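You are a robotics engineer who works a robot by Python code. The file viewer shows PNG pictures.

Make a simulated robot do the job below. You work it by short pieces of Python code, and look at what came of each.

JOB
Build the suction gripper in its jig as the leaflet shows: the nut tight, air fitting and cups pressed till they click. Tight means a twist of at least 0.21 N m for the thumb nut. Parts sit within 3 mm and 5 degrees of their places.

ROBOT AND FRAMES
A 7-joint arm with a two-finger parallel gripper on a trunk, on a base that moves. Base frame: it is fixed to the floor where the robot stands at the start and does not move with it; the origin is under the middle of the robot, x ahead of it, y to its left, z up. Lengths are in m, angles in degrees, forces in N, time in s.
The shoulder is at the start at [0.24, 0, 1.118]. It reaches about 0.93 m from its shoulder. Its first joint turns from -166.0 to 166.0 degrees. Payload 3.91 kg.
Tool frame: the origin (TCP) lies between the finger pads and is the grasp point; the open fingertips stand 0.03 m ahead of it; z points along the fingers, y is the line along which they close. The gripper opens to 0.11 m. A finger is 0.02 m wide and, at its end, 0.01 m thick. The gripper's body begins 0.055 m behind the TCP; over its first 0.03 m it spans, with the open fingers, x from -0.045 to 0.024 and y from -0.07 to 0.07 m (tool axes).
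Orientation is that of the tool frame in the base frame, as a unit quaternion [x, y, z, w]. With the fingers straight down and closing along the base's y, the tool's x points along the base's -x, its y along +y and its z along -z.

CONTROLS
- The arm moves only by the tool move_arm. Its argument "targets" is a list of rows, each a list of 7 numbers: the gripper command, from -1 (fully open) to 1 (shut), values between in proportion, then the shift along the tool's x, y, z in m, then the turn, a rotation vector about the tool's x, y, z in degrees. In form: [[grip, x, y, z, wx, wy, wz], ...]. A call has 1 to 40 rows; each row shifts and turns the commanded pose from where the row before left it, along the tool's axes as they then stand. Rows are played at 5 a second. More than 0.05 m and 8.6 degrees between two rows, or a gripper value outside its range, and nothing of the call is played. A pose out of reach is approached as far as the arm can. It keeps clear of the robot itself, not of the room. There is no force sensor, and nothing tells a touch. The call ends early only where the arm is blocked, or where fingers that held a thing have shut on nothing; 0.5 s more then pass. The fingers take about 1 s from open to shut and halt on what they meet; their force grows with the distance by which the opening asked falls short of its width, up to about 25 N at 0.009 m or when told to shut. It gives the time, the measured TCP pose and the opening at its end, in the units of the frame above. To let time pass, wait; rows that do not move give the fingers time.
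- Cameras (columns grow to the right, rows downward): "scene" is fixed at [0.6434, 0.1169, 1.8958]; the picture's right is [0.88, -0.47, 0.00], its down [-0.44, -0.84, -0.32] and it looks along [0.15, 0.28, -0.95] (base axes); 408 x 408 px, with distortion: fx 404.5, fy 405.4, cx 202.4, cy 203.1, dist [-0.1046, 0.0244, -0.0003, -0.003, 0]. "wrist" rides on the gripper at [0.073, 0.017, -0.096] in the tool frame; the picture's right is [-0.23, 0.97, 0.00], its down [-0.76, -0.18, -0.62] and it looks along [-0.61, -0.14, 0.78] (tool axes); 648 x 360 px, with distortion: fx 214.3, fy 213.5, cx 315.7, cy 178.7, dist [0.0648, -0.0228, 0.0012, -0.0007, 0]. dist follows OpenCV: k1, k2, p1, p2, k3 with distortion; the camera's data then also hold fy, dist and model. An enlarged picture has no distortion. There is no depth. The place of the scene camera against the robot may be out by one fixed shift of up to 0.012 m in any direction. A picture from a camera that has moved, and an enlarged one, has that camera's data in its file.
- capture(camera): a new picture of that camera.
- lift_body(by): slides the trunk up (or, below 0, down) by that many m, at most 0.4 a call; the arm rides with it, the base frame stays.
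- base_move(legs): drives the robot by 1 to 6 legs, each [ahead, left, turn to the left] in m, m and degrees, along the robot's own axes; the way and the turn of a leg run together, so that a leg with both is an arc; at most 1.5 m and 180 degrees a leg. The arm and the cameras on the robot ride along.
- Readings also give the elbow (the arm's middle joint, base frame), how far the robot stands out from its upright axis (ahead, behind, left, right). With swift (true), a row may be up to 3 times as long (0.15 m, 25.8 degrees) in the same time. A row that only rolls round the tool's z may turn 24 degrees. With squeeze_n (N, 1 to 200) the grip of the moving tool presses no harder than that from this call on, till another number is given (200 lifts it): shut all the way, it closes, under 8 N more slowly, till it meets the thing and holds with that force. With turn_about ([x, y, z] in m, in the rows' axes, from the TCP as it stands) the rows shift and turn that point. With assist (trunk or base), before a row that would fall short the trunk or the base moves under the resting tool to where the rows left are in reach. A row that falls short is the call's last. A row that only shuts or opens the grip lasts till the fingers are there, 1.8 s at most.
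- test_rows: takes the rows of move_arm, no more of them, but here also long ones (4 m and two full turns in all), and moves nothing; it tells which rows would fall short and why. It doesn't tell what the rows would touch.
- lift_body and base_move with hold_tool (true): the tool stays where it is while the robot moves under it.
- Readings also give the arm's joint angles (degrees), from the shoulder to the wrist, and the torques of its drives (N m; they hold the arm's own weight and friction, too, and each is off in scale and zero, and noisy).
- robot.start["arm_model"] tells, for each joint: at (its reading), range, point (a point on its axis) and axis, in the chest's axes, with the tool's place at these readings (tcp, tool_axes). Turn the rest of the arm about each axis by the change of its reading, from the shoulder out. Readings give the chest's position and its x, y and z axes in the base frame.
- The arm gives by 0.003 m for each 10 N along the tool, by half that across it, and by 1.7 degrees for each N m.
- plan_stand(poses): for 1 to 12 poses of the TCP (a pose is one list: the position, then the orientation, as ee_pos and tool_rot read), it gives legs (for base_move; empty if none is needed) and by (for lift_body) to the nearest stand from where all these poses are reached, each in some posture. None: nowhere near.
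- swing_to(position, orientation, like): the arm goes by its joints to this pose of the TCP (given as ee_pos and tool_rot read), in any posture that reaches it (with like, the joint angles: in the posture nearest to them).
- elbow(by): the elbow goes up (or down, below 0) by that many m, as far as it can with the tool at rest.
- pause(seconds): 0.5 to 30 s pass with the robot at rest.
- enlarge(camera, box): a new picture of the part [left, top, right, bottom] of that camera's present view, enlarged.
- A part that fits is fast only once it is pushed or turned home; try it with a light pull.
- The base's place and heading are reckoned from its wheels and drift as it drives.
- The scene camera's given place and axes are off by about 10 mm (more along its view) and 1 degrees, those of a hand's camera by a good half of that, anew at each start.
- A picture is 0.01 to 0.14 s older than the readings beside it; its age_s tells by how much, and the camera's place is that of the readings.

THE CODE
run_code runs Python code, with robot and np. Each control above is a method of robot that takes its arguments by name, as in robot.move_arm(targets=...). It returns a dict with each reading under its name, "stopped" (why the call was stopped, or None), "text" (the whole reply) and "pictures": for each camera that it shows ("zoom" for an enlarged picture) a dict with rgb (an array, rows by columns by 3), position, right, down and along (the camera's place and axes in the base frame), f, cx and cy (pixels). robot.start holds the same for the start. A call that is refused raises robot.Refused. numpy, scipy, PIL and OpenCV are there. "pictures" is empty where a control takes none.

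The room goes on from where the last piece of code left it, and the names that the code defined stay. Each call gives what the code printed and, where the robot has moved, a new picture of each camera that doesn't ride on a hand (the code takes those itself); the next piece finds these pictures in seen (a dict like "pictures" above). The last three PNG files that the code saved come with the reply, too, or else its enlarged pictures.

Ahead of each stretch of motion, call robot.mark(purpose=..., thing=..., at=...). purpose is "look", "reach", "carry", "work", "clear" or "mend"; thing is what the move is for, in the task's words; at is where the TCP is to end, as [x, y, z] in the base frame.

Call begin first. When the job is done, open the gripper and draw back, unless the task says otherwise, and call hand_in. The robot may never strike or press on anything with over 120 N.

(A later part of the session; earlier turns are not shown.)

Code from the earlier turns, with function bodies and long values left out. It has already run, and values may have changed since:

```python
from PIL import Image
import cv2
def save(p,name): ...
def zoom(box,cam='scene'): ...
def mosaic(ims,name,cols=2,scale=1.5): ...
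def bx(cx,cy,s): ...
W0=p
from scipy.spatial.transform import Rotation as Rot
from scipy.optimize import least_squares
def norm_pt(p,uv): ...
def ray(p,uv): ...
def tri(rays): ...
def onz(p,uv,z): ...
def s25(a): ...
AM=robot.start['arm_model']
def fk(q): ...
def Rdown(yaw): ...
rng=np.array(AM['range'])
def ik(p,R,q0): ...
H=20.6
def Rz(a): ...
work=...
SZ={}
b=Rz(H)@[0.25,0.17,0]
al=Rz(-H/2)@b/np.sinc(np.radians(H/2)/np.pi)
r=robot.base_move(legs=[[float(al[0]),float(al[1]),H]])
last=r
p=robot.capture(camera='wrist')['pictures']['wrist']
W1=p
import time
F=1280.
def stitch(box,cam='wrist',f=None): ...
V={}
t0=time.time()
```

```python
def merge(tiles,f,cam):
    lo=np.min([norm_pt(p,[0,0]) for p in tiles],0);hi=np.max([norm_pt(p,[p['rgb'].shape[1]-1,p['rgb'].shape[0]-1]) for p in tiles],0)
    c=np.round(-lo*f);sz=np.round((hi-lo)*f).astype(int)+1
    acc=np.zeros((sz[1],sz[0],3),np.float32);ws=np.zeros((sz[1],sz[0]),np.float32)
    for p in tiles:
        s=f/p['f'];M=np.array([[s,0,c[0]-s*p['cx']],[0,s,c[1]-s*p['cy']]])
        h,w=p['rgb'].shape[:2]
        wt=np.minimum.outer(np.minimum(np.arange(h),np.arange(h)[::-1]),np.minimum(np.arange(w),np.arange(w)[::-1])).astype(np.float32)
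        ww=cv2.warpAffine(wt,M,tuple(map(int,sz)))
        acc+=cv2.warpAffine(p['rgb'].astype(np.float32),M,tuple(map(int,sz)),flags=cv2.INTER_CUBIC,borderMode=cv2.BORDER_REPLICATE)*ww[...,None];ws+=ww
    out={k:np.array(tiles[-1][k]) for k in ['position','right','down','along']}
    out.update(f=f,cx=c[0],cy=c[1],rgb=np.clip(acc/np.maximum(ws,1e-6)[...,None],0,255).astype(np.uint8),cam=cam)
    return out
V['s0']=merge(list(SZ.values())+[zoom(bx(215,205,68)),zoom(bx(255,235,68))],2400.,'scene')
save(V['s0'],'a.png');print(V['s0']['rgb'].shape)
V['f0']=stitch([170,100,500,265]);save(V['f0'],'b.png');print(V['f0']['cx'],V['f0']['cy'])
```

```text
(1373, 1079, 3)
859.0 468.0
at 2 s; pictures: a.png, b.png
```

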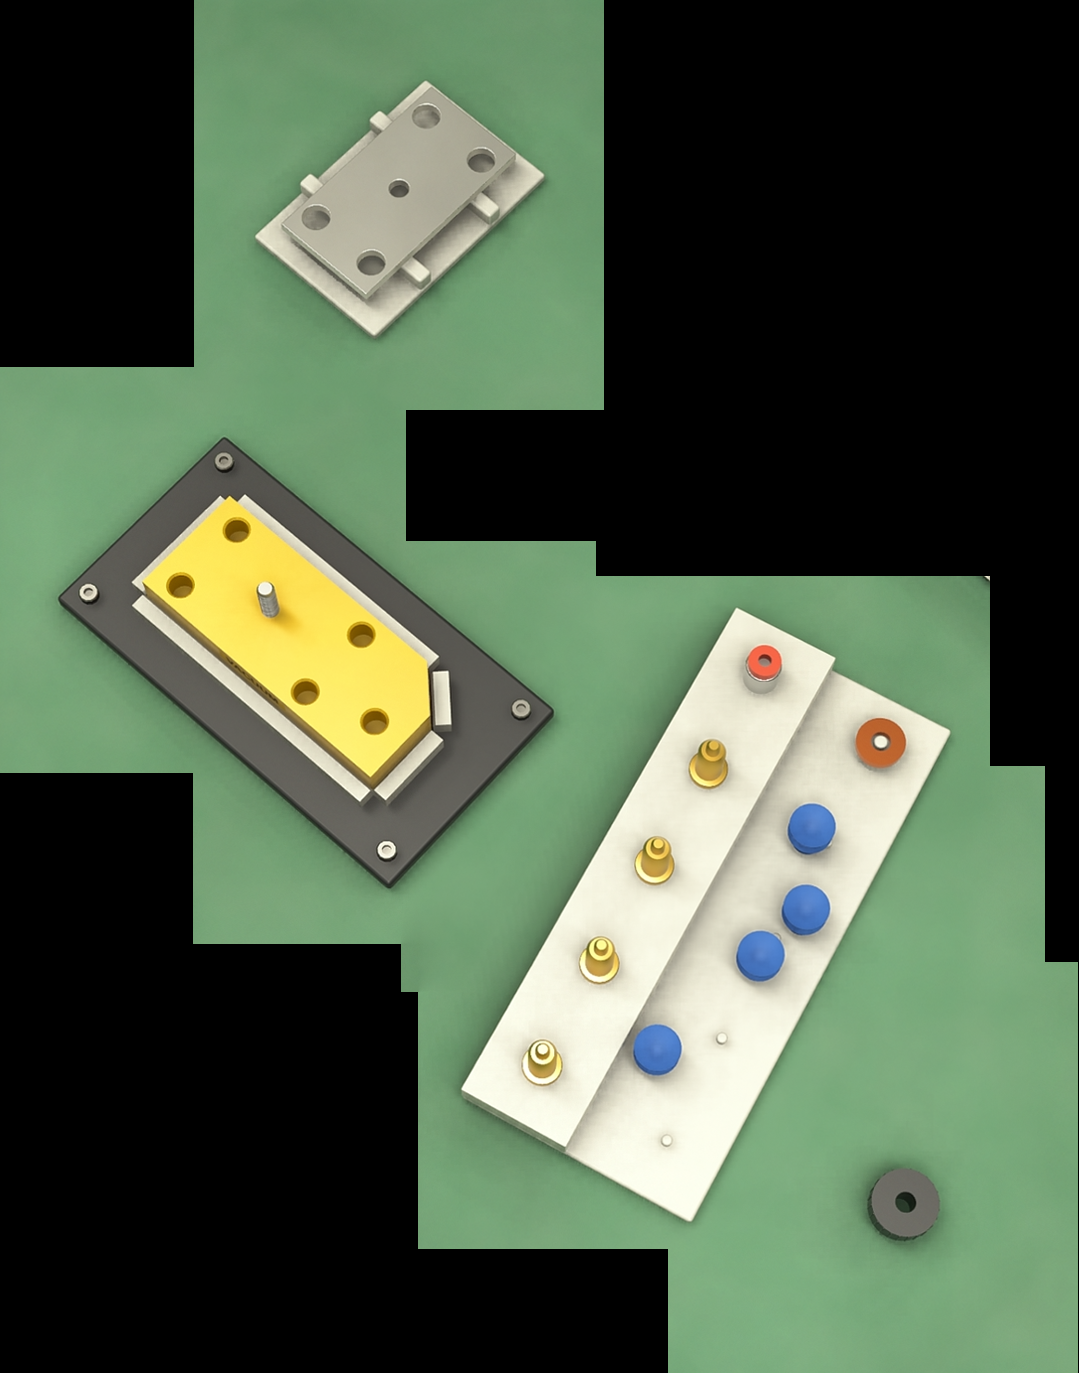

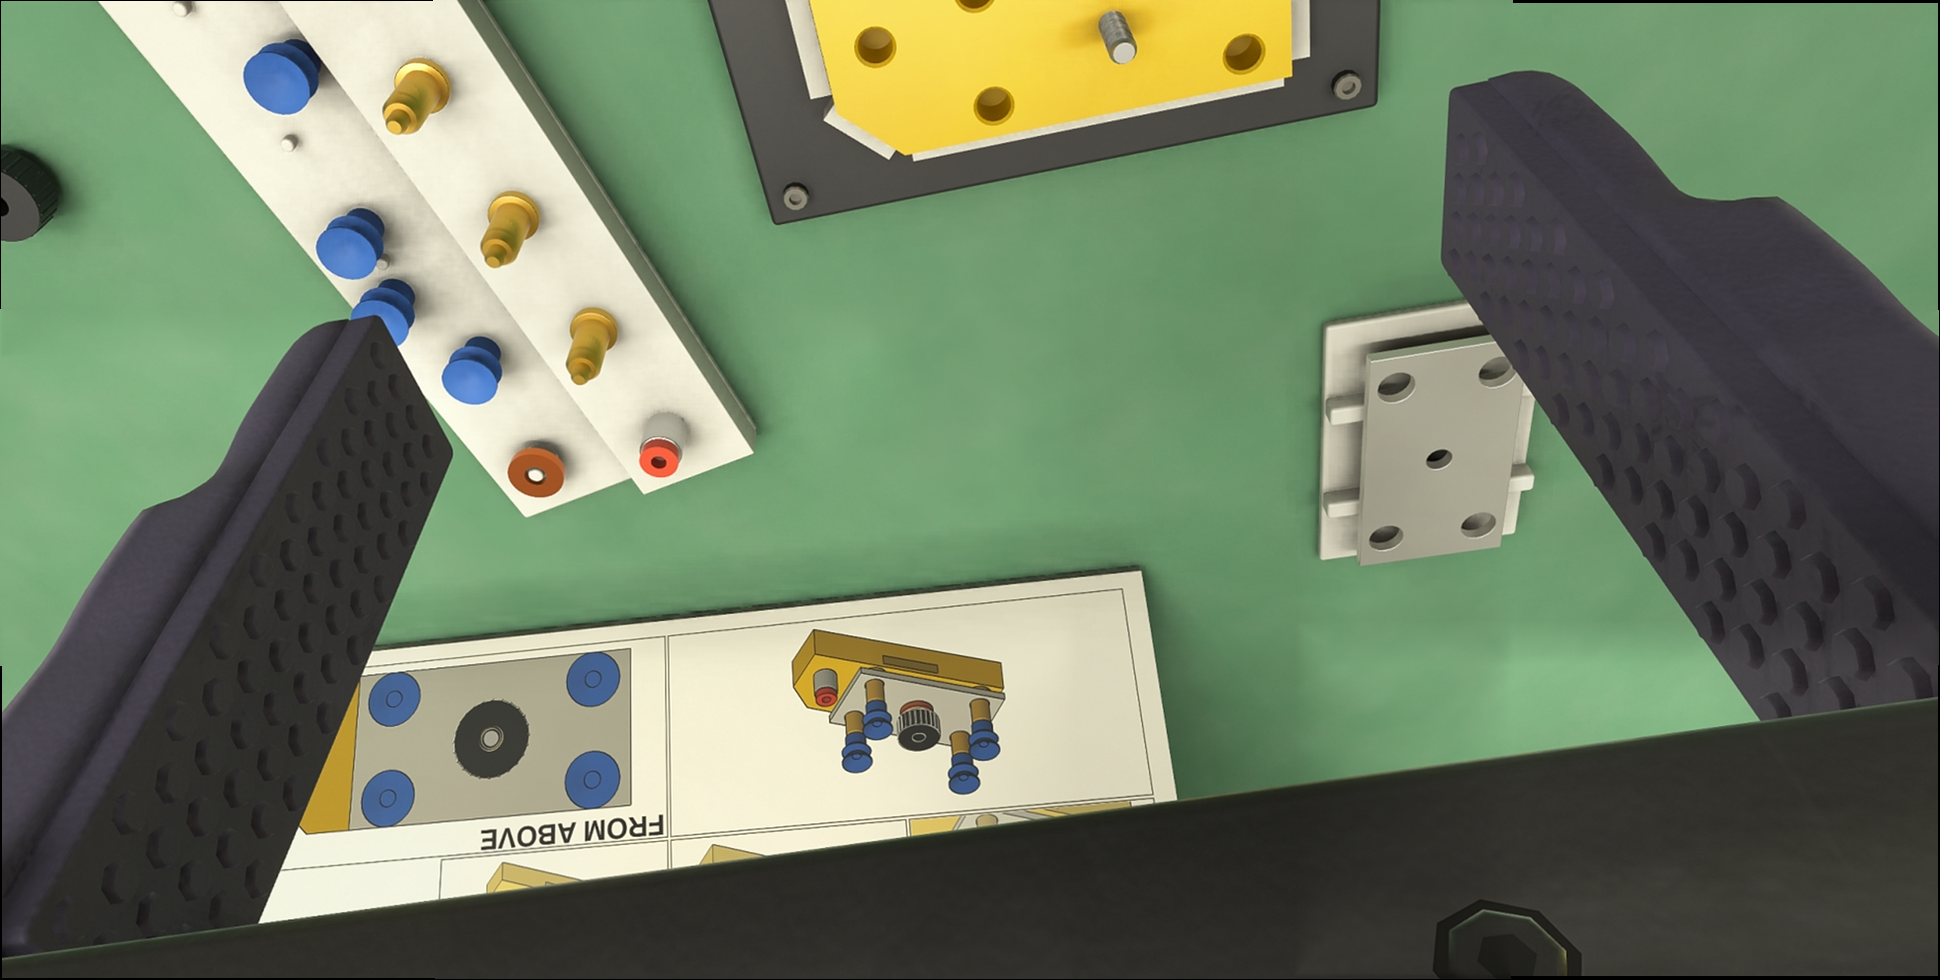

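```python
from scipy.ndimage import map_coordinates,gaussian_filter
from scipy.sparse import lil_matrix
def given(v):
    R=np.c_[v['right'],v['down'],v['along']];u,_,vt=np.linalg.svd(R);return u@vt,np.array(v['position'],float)
def pose(v): return v.get('pose') or given(v)
def proj(v,X,ps=None):
    R,C=ps or pose(v);Y=(np.asarray(X)-C)@R;return Y[...,:2]/Y[...,2:]*v['f']+[v['cx'],v['cy']]
def vray(v,uv,ps=None):
    R,C=ps or pose(v);d=R@np.r_[(np.asarray(uv,float)-[v['cx'],v['cy']])/v['f'],1];return C,d/np.linalg.norm(d)
def vz(v,uv,z,ps=None):
    o,d=vray(v,uv,ps);return o+d*(z-o[2])/d[2]
def circ(X,r,n=72,a0=0,a1=360):
    a=np.radians(np.linspace(a0,a1,n,endpoint=False));return np.asarray(X)+r*np.c_[np.cos(a),np.sin(a),0*a]
def sm(v):
    if 'sm' not in v: v['sm']=cv2.GaussianBlur(v['rgb'].astype(np.float32),(0,0),0.8)
    return v['sm']
def samp(v,P):
    sh=P.shape[:-1];P=P.reshape(-1,1,2).astype(np.float32);out=[]
    for i in range(0,len(P),30000): out.append(cv2.remap(sm(v),P[i:i+30000,:,0],P[i:i+30000,:,1],cv2.INTER_LINEAR,borderMode=cv2.BORDER_REPLICATE))
    return np.concatenate(out).reshape(*sh,3)
def gmag(v,P,N): return np.linalg.norm(samp(v,P+N*.7)-samp(v,P-N*.7),axis=-1)
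def ell(v,X,r,n=72):
    P=proj(v,circ(X,r,n));T=np.roll(P,-1,0)-np.roll(P,1,0);N=np.c_[T[:,1],-T[:,0]];N/=np.linalg.norm(N,axis=1)[:,None];return P,N
def edges(v,P,N,w=2.5):
    s=np.arange(-w,w+.01,.25);G=gmag(v,P[:,None]+s[None,:,None]*N[:,None],N[:,None]);k=G.argmax(1);g=G.max(1)
    ok=(k>0)&(k<len(s)-1)&(g>4)
    Wt=np.clip(G-0.8*g[:,None],0,None)*(np.abs(s[None]-s[k][:,None])<1.3);off=(Wt*s).sum(1)/np.maximum(Wt.sum(1),1e-9)
    return P+off[:,None]*N,ok,g
def fit_circle(v,X,r,search=4,rs=(1,),fixr=False):
    X=np.array(X,float);best=None
    g=np.arange(-search,search+.1,1.);D=np.stack(np.meshgrid(g,g),-1).reshape(-1,2)
    for k in rs:
        P,N=ell(v,X,r*k,48);sc=np.sqrt(np.minimum(gmag(v,P[None]+D[:,None],N[None]),80)).mean(1);i=sc.argmax()
        if best is None or sc[i]>best[0]: best=(sc[i],D[i],k)
    X=vz(v,proj(v,X)+best[1],X[2]);r=r*best[2]
    for it in range(3):
        P,N=ell(v,X,r);E,ok,g=edges(v,P,N,2.5 if it==0 else 1.75)
        if ok.sum()<15: return None
        def f(x): return (((proj(v,circ(X+[x[0]*1e-3,x[1]*1e-3,0],r+(0 if fixr else x[2]*1e-3)))-E)*N).sum(1))[ok]
        s=least_squares(f,[0,0,0],loss='cauchy',f_scale=.4);X=X+[s.x[0]*1e-3,s.x[1]*1e-3,0];r+=0 if fixr else s.x[2]*1e-3
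    R,C=pose(v)
    return dict(uv=proj(v,X),X=X,r=r,rp=r/((X-C)@R[:,2])*v['f'],q=float((np.abs(s.fun)<.6).sum()/72))
def crops(v,obs,name,size=200,cols=8):
    ims=[]
    for n,o in obs.items():
        h=max(o.get('rp',10)*1.7,14);s=size/2/h;c=o['uv']
        im=cv2.warpAffine(v['rgb'],np.array([[s,0,size/2-s*c[0]],[0,s,size/2-s*c[1]]]),(size,size),flags=cv2.INTER_CUBIC)
        if 'r' in o:
            for q in (proj(v,circ(vz(v,c,o['X'][2]),o['r'],24))-c)*s+size/2: cv2.circle(im,(int(round(q[0])),int(round(q[1]))),1,(255,0,255),-1)
        cv2.circle(im,(size//2,size//2),1,(255,0,0),-1)
        cv2.putText(im,'%s %.2f'%(n,o.get('q',0)),(2,14),0,.5,(0,255,255),1);ims.append(im)
    mosaic(ims,name,cols=cols,scale=1)
picks={ # name:(scene,wrist1,r mm)
'hA':((180,586),(1355,252),6.2),'hB':((237,530),(1359,374),6.2),'hC':((305,692),(1090,311),6.2),'hD':((361,635),(1108,426),6.2),'h5':((374,721),(990,367),6.2),
'stud':((265,589),(1238,372),3),'k1':((88,592),(1467,109),4),'k2':((224,461),(1463,407),4),'k3':((386,849),(837,257),4),'k4':((521,709),(910,519),4),
't1':((543,1049),(397,291),2.3),'t2':((601,945),(509,446),2.3),'t3':((657,844),(607,582),2.3),'t4':((714,745),(694,700),2.3),
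'fit':((764,661),(774,782),7),'wash':((881,742),(651,795),10.5),'wpin':((881,742),(651,797),2.5),'c1':((657,1048),(394,402),10),'c2':((760,954),(464,571),10),'c4':((812,827),(585,699),10),
'pin1':((667,1140),(296,329),2),'pin2':((722,1038),(402,465),2),'nut':((906,1202),(110,526),14),'nuth':((906,1202),(110,526),4.2),
'p0':((399,188),(1554,779),4.7),'p1':((316,217),(1611,691),6.5),'p2':((371,262),(1511,708),6.5),'p3':((426,116),(1593,845),6.5),'p4':((481,160),(1501,858),6.5)}
PT={};RAD={}
for k in ['s0','w1']: V[k]['obs']={}
for n,(a,b_,r_) in picks.items():
    X,e=tri([vray(V['s0'],a),vray(V['w1'],b_)]);PT[n]=X;RAD[n]=r_*1e-3
    for k,uv in [('s0',a),('w1',b_)]:
        o=fit_circle(V[k],vz(V[k],uv,X[2]),r_*1e-3,2,(.94,1,1.06))
        if o: V[k]['obs'][n]=o
    print(n,X,round(e[0]*1e3,1),[round(V[k]['obs'][n]['r']*1e3,2) for k in ['s0','w1'] if n in V[k]['obs']])
crops(V['s0'],V['s0']['obs'],'a.png');crops(V['w1'],V['w1']['obs'],'b.png')
for p,rd in [(W0,robot.start),(W1,last)]:
    R,C=given(p);Rt=Rot.from_quat(rd['tool_rot']).as_matrix();print(Rt.T@R,Rt.T@(C-rd['ee_pos']))
```

```text
hA [0.7038 0.558  0.9185] 1.8 [np.float64(6.21), np.float64(6.3)]
hB [0.7381 0.5713 0.9162] 2.0 [np.float64(5.49), np.float64(6.31)]
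hC [0.7296 0.4865 0.9204] 2.2 [np.float64(6.19), np.float64(6.27)]
hD [0.7633 0.4988 0.9197] 2.4 [np.float64(6.17), np.float64(6.25)]
h5 [0.7498 0.4602 0.9208] 2.5 [np.float64(6.2), np.float64(6.24)]
stud [0.7337 0.5283 0.9425] 2.2 [np.float64(2.95), np.float64(2.97)]
k1 [0.6669 0.5814 0.9039] 1.8 [np.float64(3.91), np.float64(3.85)]
k2 [0.7503 0.6147 0.8967] 1.7 [np.float64(4.03), np.float64(4.01)]
k3 [0.7294 0.4116 0.9039] 2.5 [np.float64(3.88), np.float64(3.84)]
k4 [0.8121 0.4418 0.9006] 2.5 [np.float64(3.93), np.float64(3.94)]
t1 [0.7437 0.2958 0.9396] 2.8 [np.float64(1.92), np.float64(2.13)]
t2 [0.785  0.3223 0.9401] 3.1 [np.float64(1.92), np.float64(2.05)]
t3 [0.8265 0.349  0.9407] 3.0 [np.float64(1.9), np.float64(2.0)]
t4 [0.8694 0.376  0.9392] 3.2 [np.float64(2.3), np.float64(2.01)]
fit [0.9107 0.4028 0.927 ] 2.9 [np.float64(7.75), np.float64(7.13)]
wash [0.9434 0.3527 0.9028] 3.3 [np.float64(11.01), np.float64(10.91)]
wpin [0.9434 0.3527 0.9038] 3.0 [np.float64(2.81), np.float64(2.8)]
c1 [0.7888 0.2789 0.9114] 3.1 [np.float64(10.56), np.float64(9.89)]
c2 [0.8469 0.2935 0.9104] 3.3 [np.float64(10.79), np.float64(9.91)]
c4 [0.8948 0.3315 0.9105] 3.3 [np.float64(9.92), np.float64(9.92)]
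pin1 [0.7758 0.2455 0.8956] 3.1 [np.float64(1.74), np.float64(1.85)]
pin2 [0.8175 0.2721 0.8962] 3.1 [np.float64(1.78), np.float64(1.81)]
nut [0.8485 0.1754 0.9051] 3.6 [np.float64(13.98), np.float64(13.79)]
nuth [0.8485 0.1754 0.9051] 3.6 [np.float64(4.26), np.float64(4.2)]
p0 [0.8853 0.7002 0.9057] 1.8 [np.float64(4.76), np.float64(4.74)]
p1 [0.8437 0.7049 0.9048] 1.9 [np.float64(6.74), np.float64(6.68)]
p2 [0.8554 0.6706 0.9058] 1.8 [np.float64(6.65), np.float64(6.63)]
p3 [0.9145 0.7288 0.9069] 1.8 [np.float64(6.7), np.float64(6.63)]
p4 [0.9264 0.695  0.9066] 1.8 [np.float64(6.63), np.float64(6.61)]
[[-0.2285 -0.7614 -0.6068]
 [ 0.9736 -0.1772 -0.1442]
 [ 0.0023 -0.6236  0.7817]] [ 0.0735  0.0163 -0.094 ]
[[-0.2303 -0.7607 -0.6069]
 [ 0.9731 -0.1788 -0.1451]
 [ 0.0019 -0.624   0.7814]] [ 0.0731  0.0173 -0.0957]
at 2 s; pictures: a.png, b.png
```

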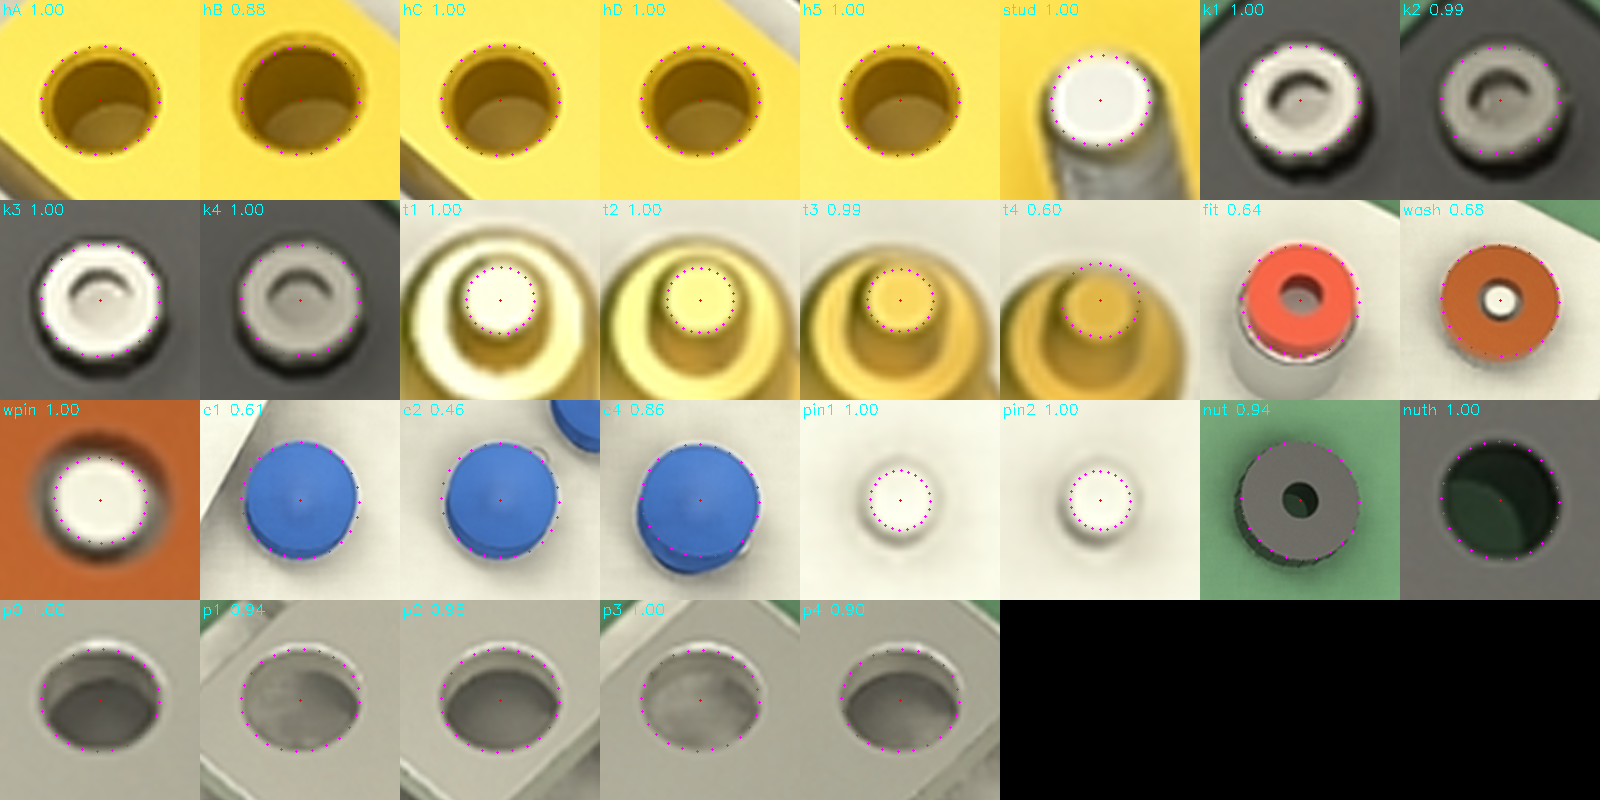

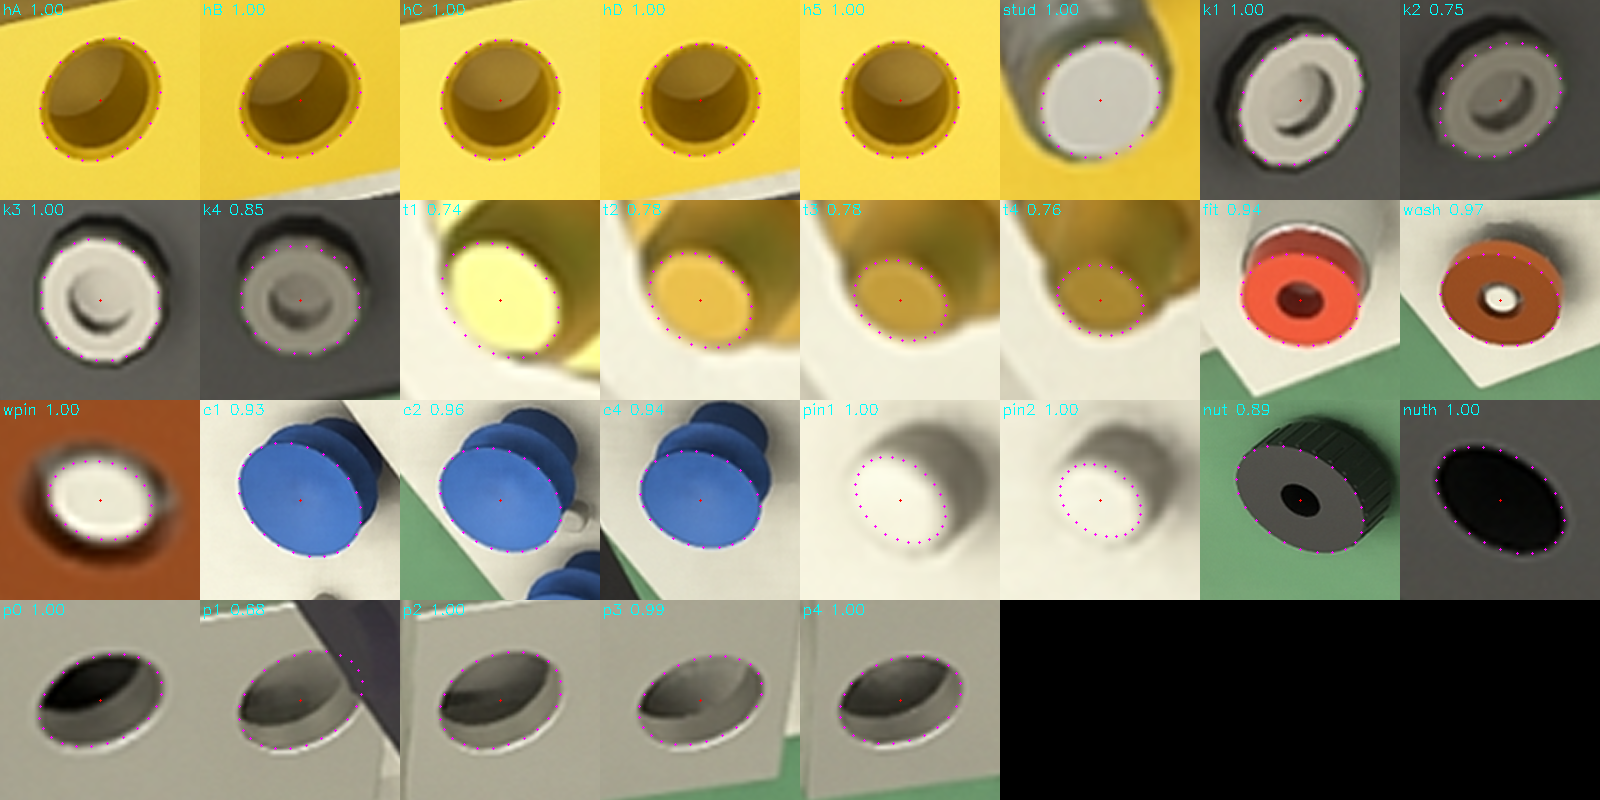

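```python
def orth(R): u,_,vt=np.linalg.svd(R);return u@vt
Rm0=orth(np.array([[-0.2290,-0.7612,-0.6068],[0.9734,-0.1790,-0.1428],[0,-0.6233,0.7820]]));tm0=np.array([0.0730,0.0171,-0.0958])
fc={'Ln':((378,316),-1),'Lf':((453,455),-1),'Rn':((1451,90),1),'Rf':((1441,262),1)}
for n,(uv,s) in fc.items():
    o,d=vray(V['f0'],uv,(Rm0,tm0));print(n,o+d*(s*0.0549-o[1])/d[1])
for n,uv,s in [('L far edge',(260,920),-1),('L near edge',(30,935),-1),('R far',(1760,720),1),('R near',(1935,650),1)]:
    o,d=vray(V['f0'],uv,(Rm0,tm0));print(n,o+d*(s*0.0549-o[1])/d[1])
def gam(im,g=.5): return (255*(im/255.)**g).astype(np.uint8)
def crop(v,c,h,s): return cv2.warpAffine(v['rgb'],np.array([[s,0,s*(h-c[0])],[0,s,s*(h-c[1])]],float),(int(2*h*s),int(2*h*s)),flags=cv2.INTER_CUBIC)
mosaic([gam(crop(V['f0'],(380,420),150,3)),gam(crop(V['f0'],(1540,190),150,3))],'a.png',scale=1)
```

```text
Ln [ 0.0094 -0.0549  0.0307]
Lf [-0.0113 -0.0549  0.0304]
Rn [0.0218 0.0549 0.0055]
Rf [0.0053 0.0549 0.0057]
L far edge [-0.0106 -0.0549 -0.0347]
L near edge [ 0.0098 -0.0549 -0.0482]
R far [ 0.0046  0.0549 -0.0467]
R near [ 0.0202  0.0549 -0.0555]
at 2 s; pictures: a.png
```

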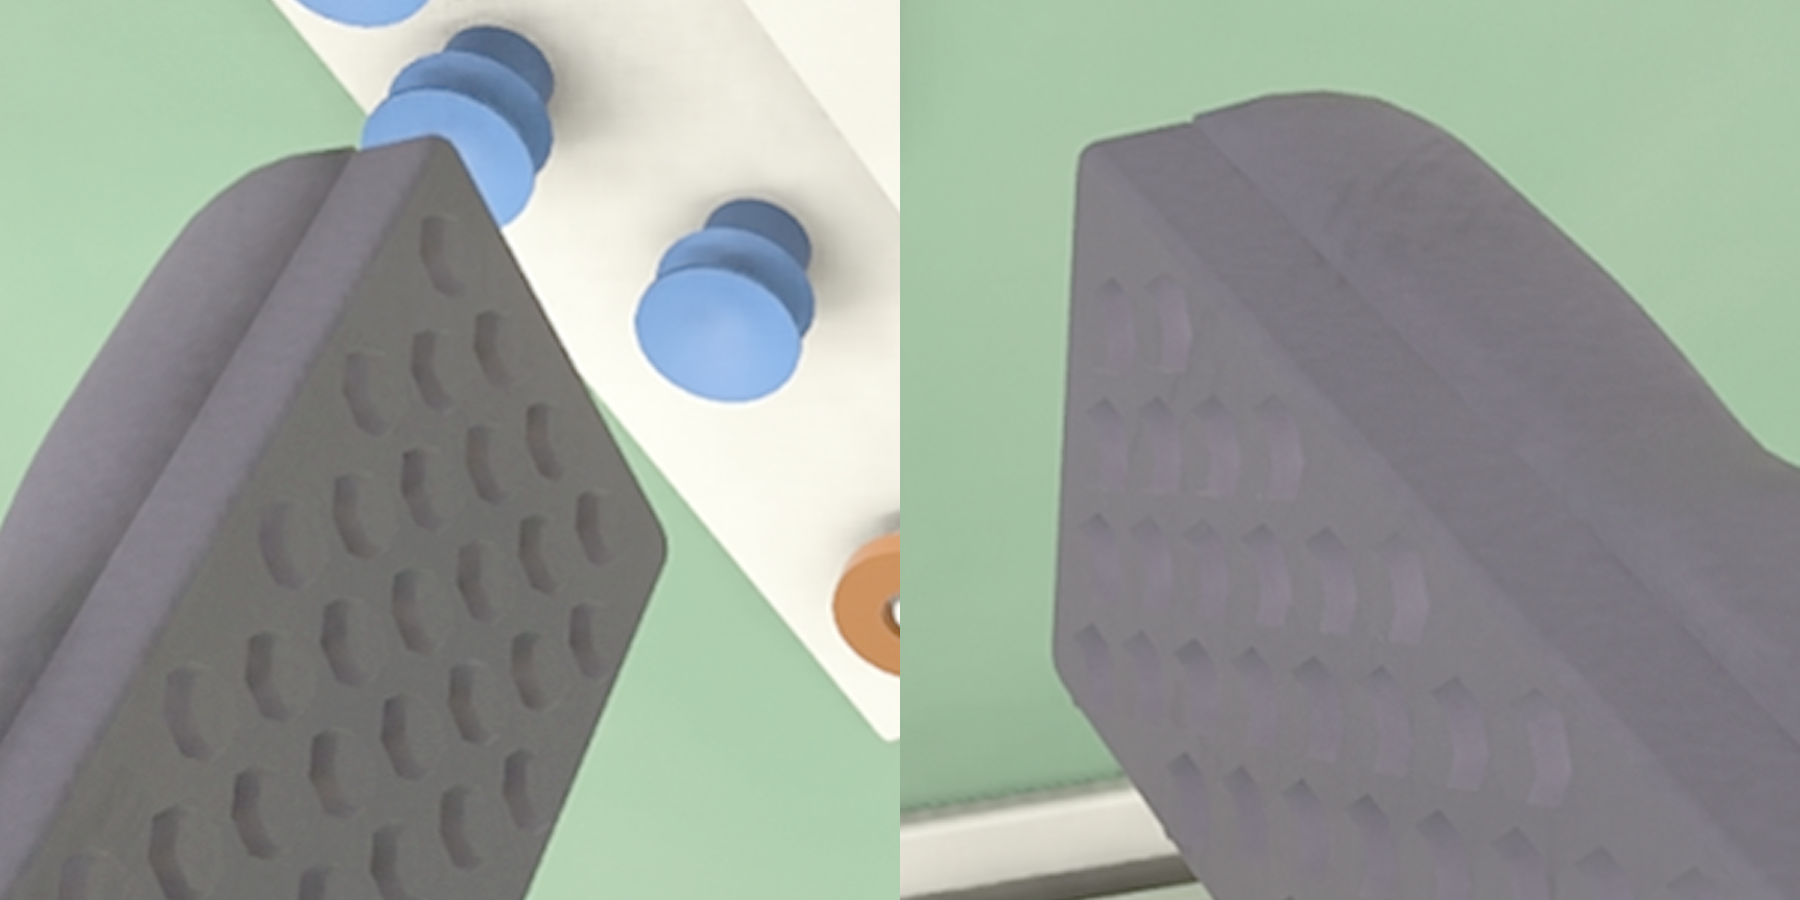

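```python
FING=[(V['f0'],0.1098,{'Ln':(379.3,314.3),'Lf':(454.3,452.7),'Rn':(1450,88.7),'Rf':(1440.7,262.7)})]
CAL=dict(m=np.zeros(6),s=np.zeros(6),hw=9.7,pad=0.0)
def rv(d): return Rot.from_rotvec(np.radians(d)).as_matrix()
def mount(m=None):
    m=CAL['m'] if m is None else m
    return rv(m[3:])@Rm0,tm0+m[:3]*1e-3
def tool_read(v):
    if 'tr' not in v:
        R,C=given(v);Ra=R@Rm0.T;pa=C-Ra@tm0
        if 'rd' in v: pa=(pa+np.array(v['rd']['ee_pos']))/2
        v['tr']=(Ra,pa)
    return v['tr']
def tool_of(v,d=None):
    d=v.get('d',np.zeros(6)) if d is None else d
    R,p=tool_read(v);return rv(d[3:])@R,p+d[:3]*1e-3
def campose(v,d=None,m=None,s=None):
    if v['cam']=='scene':
        s=CAL['s'] if s is None else s;R,C=given(v);return rv(s[3:])@R,C+s[:3]*1e-3
    R,p=tool_of(v,d);Rm,tm=mount(m);return R@Rm,p+R@tm
GROUPS=[['hA','hB','hC','hD','h5'],['k1','k2','k3','k4'],['t1','t2','t3','t4'],['p0','p1','p2','p3','p4'],['pin1','pin2'],['c1','c2','c3']]
def BA(names,verbose=True):
    ws=[k for k in names if V[k]['cam']=='wrist']
    cnt={}
    for k in names:
        for n in V[k]['obs']: cnt[n]=cnt.get(n,0)+1
    pts=[n for n in cnt if cnt[n]>=2];ix={n:i for i,n in enumerate(pts)}
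    O={k:([ix[n] for n in V[k]['obs'] if n in ix],np.array([o['uv'] for n,o in V[k]['obs'].items() if n in ix]),np.array([o.get('s',.4 if o['q']>.9 else .8) for n,o in V[k]['obs'].items() if n in ix])) for k in names}
    x0=np.r_[CAL['m'],CAL['s'],CAL['hw'],CAL['pad'],np.ravel([V[k].get('d',np.zeros(6)) for k in ws]),np.ravel([PT[n]*1e3 for n in pts])]
    def un(x): return x[:6],x[6:12],x[12],x[13],dict(zip(ws,x[14:14+6*len(ws)].reshape(-1,6))),x[14+6*len(ws):].reshape(-1,3)*1e-3
    def rob(e): return np.sign(e)*np.sqrt(4*np.log1p(e*e/4))
    def f(x):
        m,s,hw,pad,D,P=un(x);res=[m/[4,4,4,.5,.5,.5],s/[12,12,15,.8,.8,.8],[(hw-9.8)/.4,(pad-.15)/.25]]
        for k in names:
            i,uv,sg=O[k];res.append(rob(((proj(V[k],P[i],campose(V[k],D.get(k),m,s))-uv)/sg[:,None]).ravel()))
            if k in D: res.append(D[k]/V[k].get('sig',[.5,.5,.5,.07,.07,.07]))
        for g in GROUPS:
            z=np.array([P[ix[n],2] for n in g if n in ix])
            if len(z)>1: res.append((z-z.mean())/1e-4)
        for v,w,c in FING:
            for n,uv in c.items():
                X=[hw*1e-3*(1 if n[1]=='n' else -1),(w/2+pad*1e-3)*(1 if n[0]=='R' else -1),.03];res.append((proj(v,X,mount(m))-uv)/2.)
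        return np.concatenate(res)
    sol=least_squares(f,x0,x_scale='jac');m,s,hw,pad,D,P=un(sol.x);CAL.update(m=m,s=s,hw=hw,pad=pad)
    sd=np.sqrt(np.diag(np.linalg.pinv(sol.jac.T@sol.jac)));sP=un(sd)[5]
    for k in ws: V[k]['d']=D[k]
    for k in names: V[k]['pose']=campose(V[k])
    for n in pts: PT[n]=P[ix[n]]
    print('cost',round(2*sol.cost,1),'dof',len(sol.fun)-len(x0),'m',m.round(2),'+-',sd[:6].round(2),'s',s.round(2),'hw,pad',round(hw,2),round(pad,2))
    for k in names:
        i,uv,sg=O[k];e=np.linalg.norm(proj(V[k],P[i])-uv,axis=1);print(k,D[k].round(2) if k in D else '','med',np.median(e).round(2),[(pts[j],round(float(a),1)) for j,a in zip(i,e) if a>1.2])
    for n in pts:
        rr=[V[k]['obs'][n]['rp']*((PT[n]-pose(V[k])[1])@pose(V[k])[0][:,2])/V[k]['f'] for k in names if n in V[k]['obs'] and 'rp' in V[k]['obs'][n]]
        if rr: RAD[n]=float(np.median(rr))
        if verbose: print(n,(PT[n]*1e3).round(1),(sP[ix[n]]*1e3).round(1),(np.array(rr)*1e3).round(2))
v=V['s0']
v['obs']['hB']=fit_circle(v,vz(v,(237,530),.918),.0062,2)
for n in ['t4','fit','wash','c1','c2']: v['obs'].pop(n)
for n,uv in [('c1',(657.5,1047.5)),('c2',(761,954))]:
    v['obs'][n]=fit_circle(v,vz(v,uv,.911),.0099,1,fixr=True);print(v['obs'][n])
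BA(['s0','w1'])
```

```text
{'uv': array([ 657.2706, 1047.3018]), 'X': array([0.7918, 0.2807, 0.911 ]), 'r': 0.0099, 'rp': np.float64(23.72222935844946), 'q': 0.8472222222222222}
{'uv': array([760.6734, 953.0212]), 'X': array([0.8501, 0.2956, 0.911 ]), 'r': 0.0099, 'rp': np.float64(23.4191231674035), 'q': 0.8333333333333334}
cost 14.0 dof 55 m [-4.78 -4.47  8.35  0.43  0.17  0.09] +- [0.54 0.81 0.64 0.26 0.21 0.18] s [ -0.72 -10.38  -8.82   0.06  -0.06  -0.52] hw,pad 9.61 0.26
s0  med 0.1 []
w1 [ 0.    0.02  0.01 -0.01 -0.    0.  ] med 0.09 []
hA [709.4 551.1 908.1] [2.3 2.7 8. ] [6.22 6.32]
hB [743.2 563.4 908.1] [3. 3. 8.] [6.17 6.29]
hC [735.3 479.8 908.1] [2.8 1.5 8. ] [6.21 6.33]
hD [769.1 492.  908.1] [3.4 1.8 8. ] [6.2 6.3]
h5 [755.6 453.1 908.1] [3.1 1.3 8. ] [6.22 6.31]
stud [739.4 521.6 931.7] [2.8 2.1 7.5] [2.96 2.98]
k1 [672.8 576.2 889.6] [1.8 3.2 8.3] [3.93 3.9 ]
k2 [755.3 605.9 889.6] [3.2 3.9 8.3] [4.03 3.98]
k3 [735.1 404.4 889.6] [2.8 1.5 8.3] [3.9 3.9]
k4 [817.7 434.2 889.6] [4.4 1.5 8.3] [3.94 3.96]
t1 [748.2 287.1 929. ] [2.9 3.3 7.5] [1.93 2.16]
t2 [790.3 314.  929. ] [3.8 2.8 7.5] [1.93 2.07]
t3 [832.4 340.8 929. ] [4.6 2.4 7.5] [1.91 2.02]
wpin [948.6 343.8 893.2] [7.  2.7 8.3] [2.82 2.82]
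c4 [900.2 322.9 902. ] [6.  2.9 8.1] [9.92 9.95]
pin1 [780.2 236.5 885.6] [3.6 4.4 8.4] [1.74 1.87]
pin2 [822.3 263.3 885.6] [4.5 3.9 8.4] [1.79 1.83]
nut [852.5 166.  895.5] [5.1 5.8 8.3] [13.99 13.91]
nuth [852.5 166.  895.6] [5.1 5.8 8.2] [4.26 4.23]
p0 [890.9 691.4 896.2] [6.  5.6 8.3] [4.76 4.73]
p1 [849.1 696.1 896.2] [5.1 5.7 8.3] [6.75 6.64]
p2 [860.8 662.1 896.2] [5.3 5.  8.3] [6.66 6.62]
p3 [920.7 720.6 896.2] [6.6 6.2 8.3] [6.72 6.63]
p4 [932.5 686.6 896.2] [6.8 5.5 8.3] [6.64 6.61]
c1 [793.7 269.9 902. ] [3.9 3.7 8.1] [9.91 9.95]
c2 [852.  284.4 902. ] [5.  3.5 8.1] [9.91 9.94]
at 2 s; pictures: none, as the robot has not moved
```

```python
from scipy.spatial.transform import Slerp
ST=dict(g=-1.0)
ST['R'],ST['p']=tool_of(V['w1'])
LOG=[]
def G(w): return float(np.clip(1-2*w/0.11,-1,1))
def yaw_of(R): return np.degrees(np.arctan2(-R[1,0],-R[0,0]))
def tilt_of(R): return np.degrees(R[:2,2])
def path(pts,rad):
    pts=[np.array(p,float) for p in pts];out=[pts[0]]
    for i in range(1,len(pts)-1):
        a,b,c=pts[i-1:i+2];la,lc=np.linalg.norm(a-b),np.linalg.norm(c-b);r=rad[i-1] if np.ndim(rad) else rad
        p0=b+(a-b)/la*min(r,la*(1 if i==1 else .5));p2=b+(c-b)/lc*min(r,lc*(1 if i==len(pts)-2 else .5))
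        out+=[(1-t)**2*p0+2*t*(1-t)*b+t*t*p2 for t in np.linspace(0,1,12)]
    out.append(pts[-1]);out=np.array(out);s=np.r_[0,np.cumsum(np.linalg.norm(np.diff(out,axis=0),axis=1))];return out,s
def plan(p,R=None,g=None,via=(),rad=.03,step=.035,n=None,rspan=(0,1),gspan=(0,1),frm=None,rstep=8.):
    p0,R0,g0=frm or (ST['p'],ST['R'],ST['g']);R=R0 if R is None else R;g=g0 if g is None else g
    P,s=path([p0,*via,p],rad);sl=Slerp([0,1],Rot.from_matrix([R0,R]));n=n or 2
    while True:
        t=np.arange(1,n+1)/n;vv=np.minimum(1,np.minimum(t-.5/n,1-t+.5/n)/.3);u=np.cumsum(vv)/vv.sum()
        ur=np.clip((u-rspan[0])/(rspan[1]-rspan[0]),0,1);ug=np.clip((u-gspan[0])/(gspan[1]-gspan[0]),0,1)
        ang=np.degrees(Rot.from_matrix(R0.T@R).magnitude())
        if np.diff(np.r_[0,u]).max()*s[-1]<=step and np.diff(np.r_[0,ur]).max()*ang<=rstep: break
        n+=1
    return [(np.array([np.interp(a*s[-1],s,P[:,j]) for j in range(3)]),sl(b).as_matrix(),g0+(g-g0)*c) for a,b,c in zip(u,ur,ug)]
def rows_of(poses):
    p,R=ST['p'],ST['R'];rows=[]
    for q,Q,g in poses:
        rows.append([float(np.clip(g,-1,1)),*map(float,R.T@(q-p)),*map(float,np.degrees(Rot.from_matrix(R.T@Q).as_rotvec()))]);p,R=q,Q
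    return [[round(x,7)+0. for x in r] for r in rows]
def run(poses,**kw):
    global last
    r=robot.move_arm(targets=rows_of(poses),**kw);last=r
    ST['p'],ST['R'],ST['g']=poses[-1]
    LOG.append((dict(ST),{k:v for k,v in r.items() if k!='pictures'}))
    print('t',r['time_s'],'stopped',r['stopped'],'| read-cmd mm',((np.array(r['ee_pos'])-ST['p'])*1e3).round(1),'w',r['gripper_width'],'q',r['joint angles'],'tau',r['joint torques'],'chest z',r['chest position'][2])
    if r['stopped']: print(r['text'])
    return r
def look(name,box=[110,20,540,245]):
    v=stitch(box);v['rd']={k:x for k,x in last.items() if k!='pictures'};v['cmd']=dict(ST);v['obs']={};v['pose']=campose(v);V[name]=v;return v
tgt=np.r_[PT['t1'][:2],1.035]
ps=plan(tgt,Rdown(25),G(.036))
print(robot.test_rows(targets=rows_of(ps))['text'])
robot.mark(purpose='reach',thing='first stem',at=list(tgt))
r=run(ps);print(r['pictures'].keys())
v=look('w2',[150,20,610,245]);save(v,'a.png');print(v['rgb'].shape)
```

```text
every row is in reach
t 4.8 stopped None | read-cmd mm [0.9 1.3 1.2] w 0.0377 q [-39.8, 107.6, 77.1, 127.6, 68.1, 89.1, 86.2] tau [-0.73, 11.98, -7.85, -2.59, 0.03, -0.12, 0.01] chest z 1.1175
dict_keys([])
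(1328, 2696, 3)
at 5 s; pictures: scene
```

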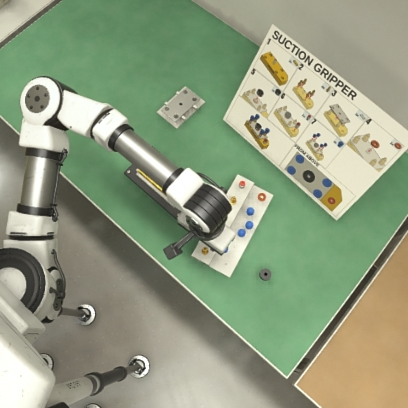

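```python
def show(v,name='a.png',s=.6,pts=True,box=None,extra=(),g=None):
    im=v['rgb'].copy() if g is None else gam(v['rgb'],g)
    l,t,r_,b_=[int(a) for a in box] if box is not None else (0,0,im.shape[1],im.shape[0])
    if s<1: im=cv2.GaussianBlur(im,(0,0),.4/s)
    im=cv2.warpAffine(im,np.array([[s,0,-s*l],[0,s,-s*t]],float),(int((r_-l)*s),int((b_-t)*s)),flags=cv2.INTER_CUBIC)
    for X,r in ([(PT[n],RAD[n]) for n in PT] if pts else [])+list(extra):
        for q in (proj(v,circ(X,r,24))-[l,t])*s:
            if np.abs(q).max()<1e4: cv2.circle(im,(int(round(q[0])),int(round(q[1]))),1,(255,0,255),-1)
    if name: Image.fromarray(im).save(name)
    return im
show(v);print(v['cx'],v['cy'])
```

```text
973.0 934.0
at 5 s; pictures: a.png
```

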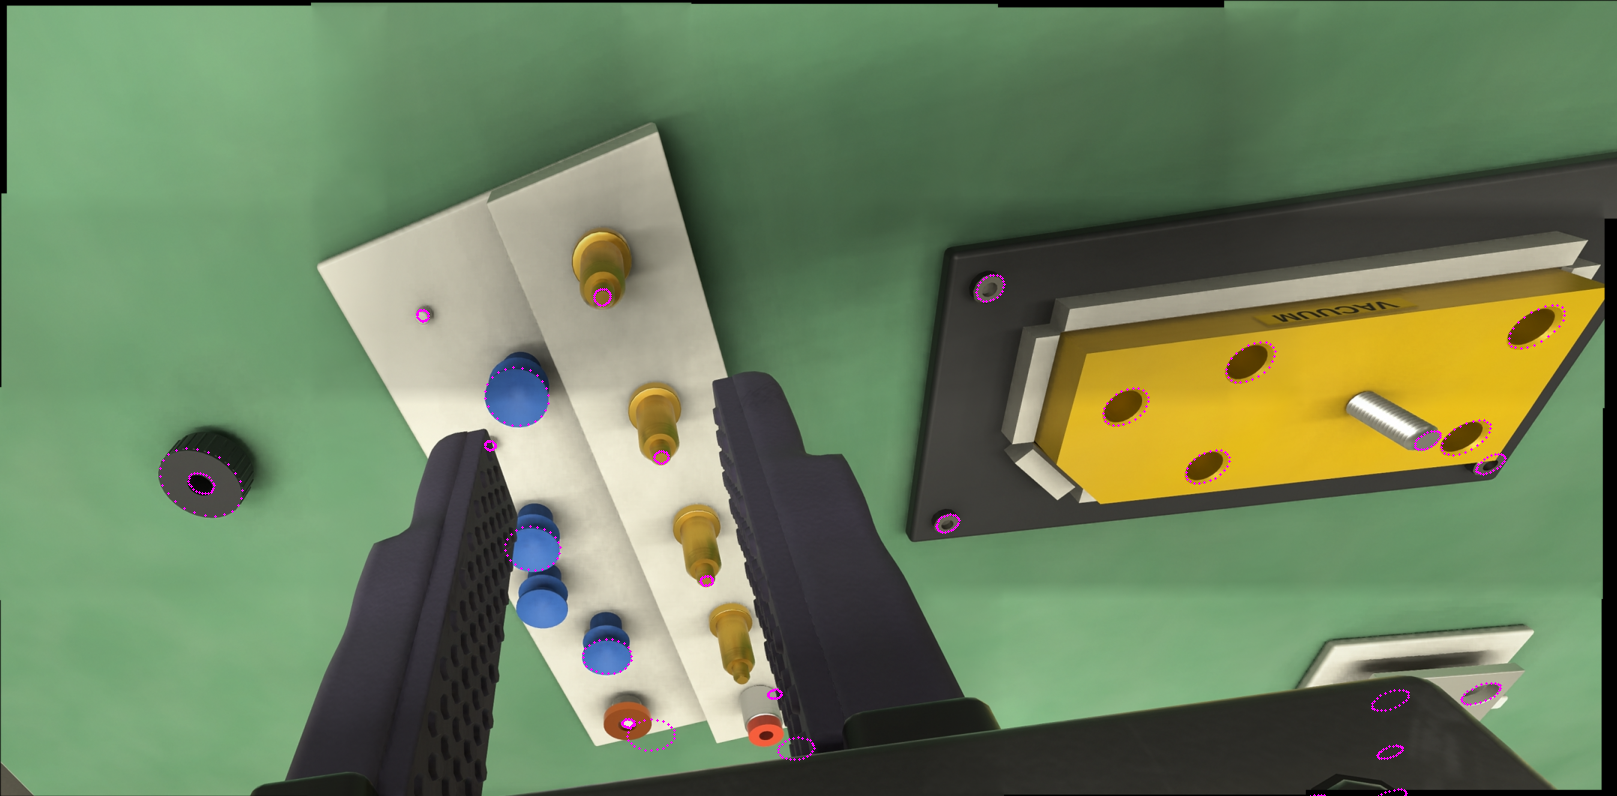

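```python
def observe(v,names,search=5,qmin=.6,rs=(1,),fixr=False):
    h,w=v['rgb'].shape[:2]
    for n in names:
        u=proj(v,PT[n])
        if not(10<u[0]<w-10 and 10<u[1]<h-10): continue
        o=fit_circle(v,PT[n],RAD[n],search,rs,fixr)
        if o and o['q']>qmin and abs(o['r']-RAD[n])<.0003: v['obs'][n]=o
        else: v['obs'].pop(n,None)
for n,uv in [('t4',(742,679)),('fit',(766,735)),('wash',(628,724))]:
    PT[n]=tri([vray(V['w1'],V['w1']['obs'][n]['uv']),vray(v,np.array(uv)/.6)])[0]
PT['c3']=vz(V['s0'],(806,908),.902);RAD['c3']=.0099;RAD['t4']=.002;RAD['fit']=.0071;RAD['wash']=.011
observe(V['s0'],['c3','wash','fit','t4'],2,fixr=True)
observe(v,[n for n in PT if n not in ['p0','p2','p3','p4','p1','k2','pin2']],6)
crops(v,v['obs'],'a.png')
BA(['s0','w1','w2'])
mosaic([gam(crop(v,(830,790),110,4)),gam(crop(v,(1220,700),110,4)),crop(v,(1003,450),110,4),crop(v,(1162,905),110,4)],'b.png',scale=1)
```

```text
cost 20.7 dof 103 m [-4.63 -4.57  8.42  0.4   0.1   0.06] +- [0.42 0.37 0.59 0.11 0.13 0.12] s [-2.26 -8.79 -8.73 -0.02 -0.17 -0.52] hw,pad 9.62 0.26
s0  med 0.15 []
w1 [ 0.06  0.01  0.05 -0.07 -0.01 -0.  ] med 0.09 []
w2 [-0.06  0.01 -0.04  0.06  0.02  0.01] med 0.16 []
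hA [709.6 550.9 908.7] [0.8 0.8 1.1] [6.21 6.31 6.32]
hB [743.4 563.1 908.7] [0.9 0.8 1.1] [6.16 6.28 6.31]
hC [735.5 479.7 908.7] [0.7 0.6 1.1] [6.21 6.32 6.3 ]
hD [769.3 491.9 908.7] [0.8 0.7 1.1] [6.19 6.29 6.31]
h5 [755.8 453.  908.7] [0.7 0.6 1.1] [6.22 6.3  6.32]
stud [739.4 521.4 932.6] [0.8 0.7 1.1] [2.96 2.98 2.97]
k1 [673.1 575.9 890.4] [0.8 0.9 1.2] [3.92 3.89]
k2 [755.5 605.6 890.4] [1.  1.  1.2] [4.02 3.97]
k3 [735.3 404.3 890.4] [0.7 0.5 1.2] [3.9  3.89 3.88]
k4 [817.8 434.1 890.4] [0.9 0.6 1.2] [3.93 3.96 3.91]
t1 [748.4 287.4 929.8] [0.6 0.5 1.1] [1.93 2.15 2.03]
t2 [790.5 314.1 929.8] [0.7 0.5 1.1] [1.93 2.06 2.03]
t3 [832.5 340.9 929.8] [0.8 0.5 1.1] [1.91 2.02 2.01]
wpin [948.9 343.9 893.8] [1.2 0.7 1.3] [2.82 2.82 2.89]
c4 [900.3 323.  902.8] [1.  0.6 1.3] [9.92 9.94 9.95]
pin1 [780.4 236.8 886.3] [0.8 0.6 1.3] [1.74 1.86 2.01]
pin2 [822.5 263.5 886.3] [0.9 0.6 1.3] [1.79 1.83]
nut [852.8 166.2 896.2] [1.  0.8 1.3] [13.99 13.9  13.95]
nuth [852.7 166.2 896.3] [1.  0.8 1.3] [4.26 4.23 4.28]
p0 [890.9 691.1 896.8] [1.3 1.3 1.4] [4.76 4.73]
p1 [849.2 695.8 896.8] [1.2 1.3 1.4] [6.74 6.64]
p2 [860.9 661.8 896.8] [1.2 1.2 1.4] [6.65 6.61]
p3 [920.8 720.3 896.8] [1.4 1.4 1.4] [6.71 6.63]
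p4 [932.5 686.3 896.8] [1.4 1.3 1.4] [6.64 6.6 ]
c1 [793.8 270.1 902.7] [0.8 0.6 1.2] [9.9  9.93 9.99]
c2 [852.1 284.5 902.8] [0.9 0.6 1.2] [9.9  9.93 9.95]
c3 [879.6 292.8 902.8] [1.  0.6 1.2] [9.89 9.98]
wash [948.9 343.9 894.2] [1.2 0.7 1.3] [11.   10.95 10.95]
fit [916.8 394.5 917.1] [1.  0.7 1.2] [7.1  7.17 7.2 ]
t4 [874.7 367.7 929.7] [1.  0.6 1.1] [2.   2.02 2.  ]
at 5 s; pictures: a.png, b.png
```

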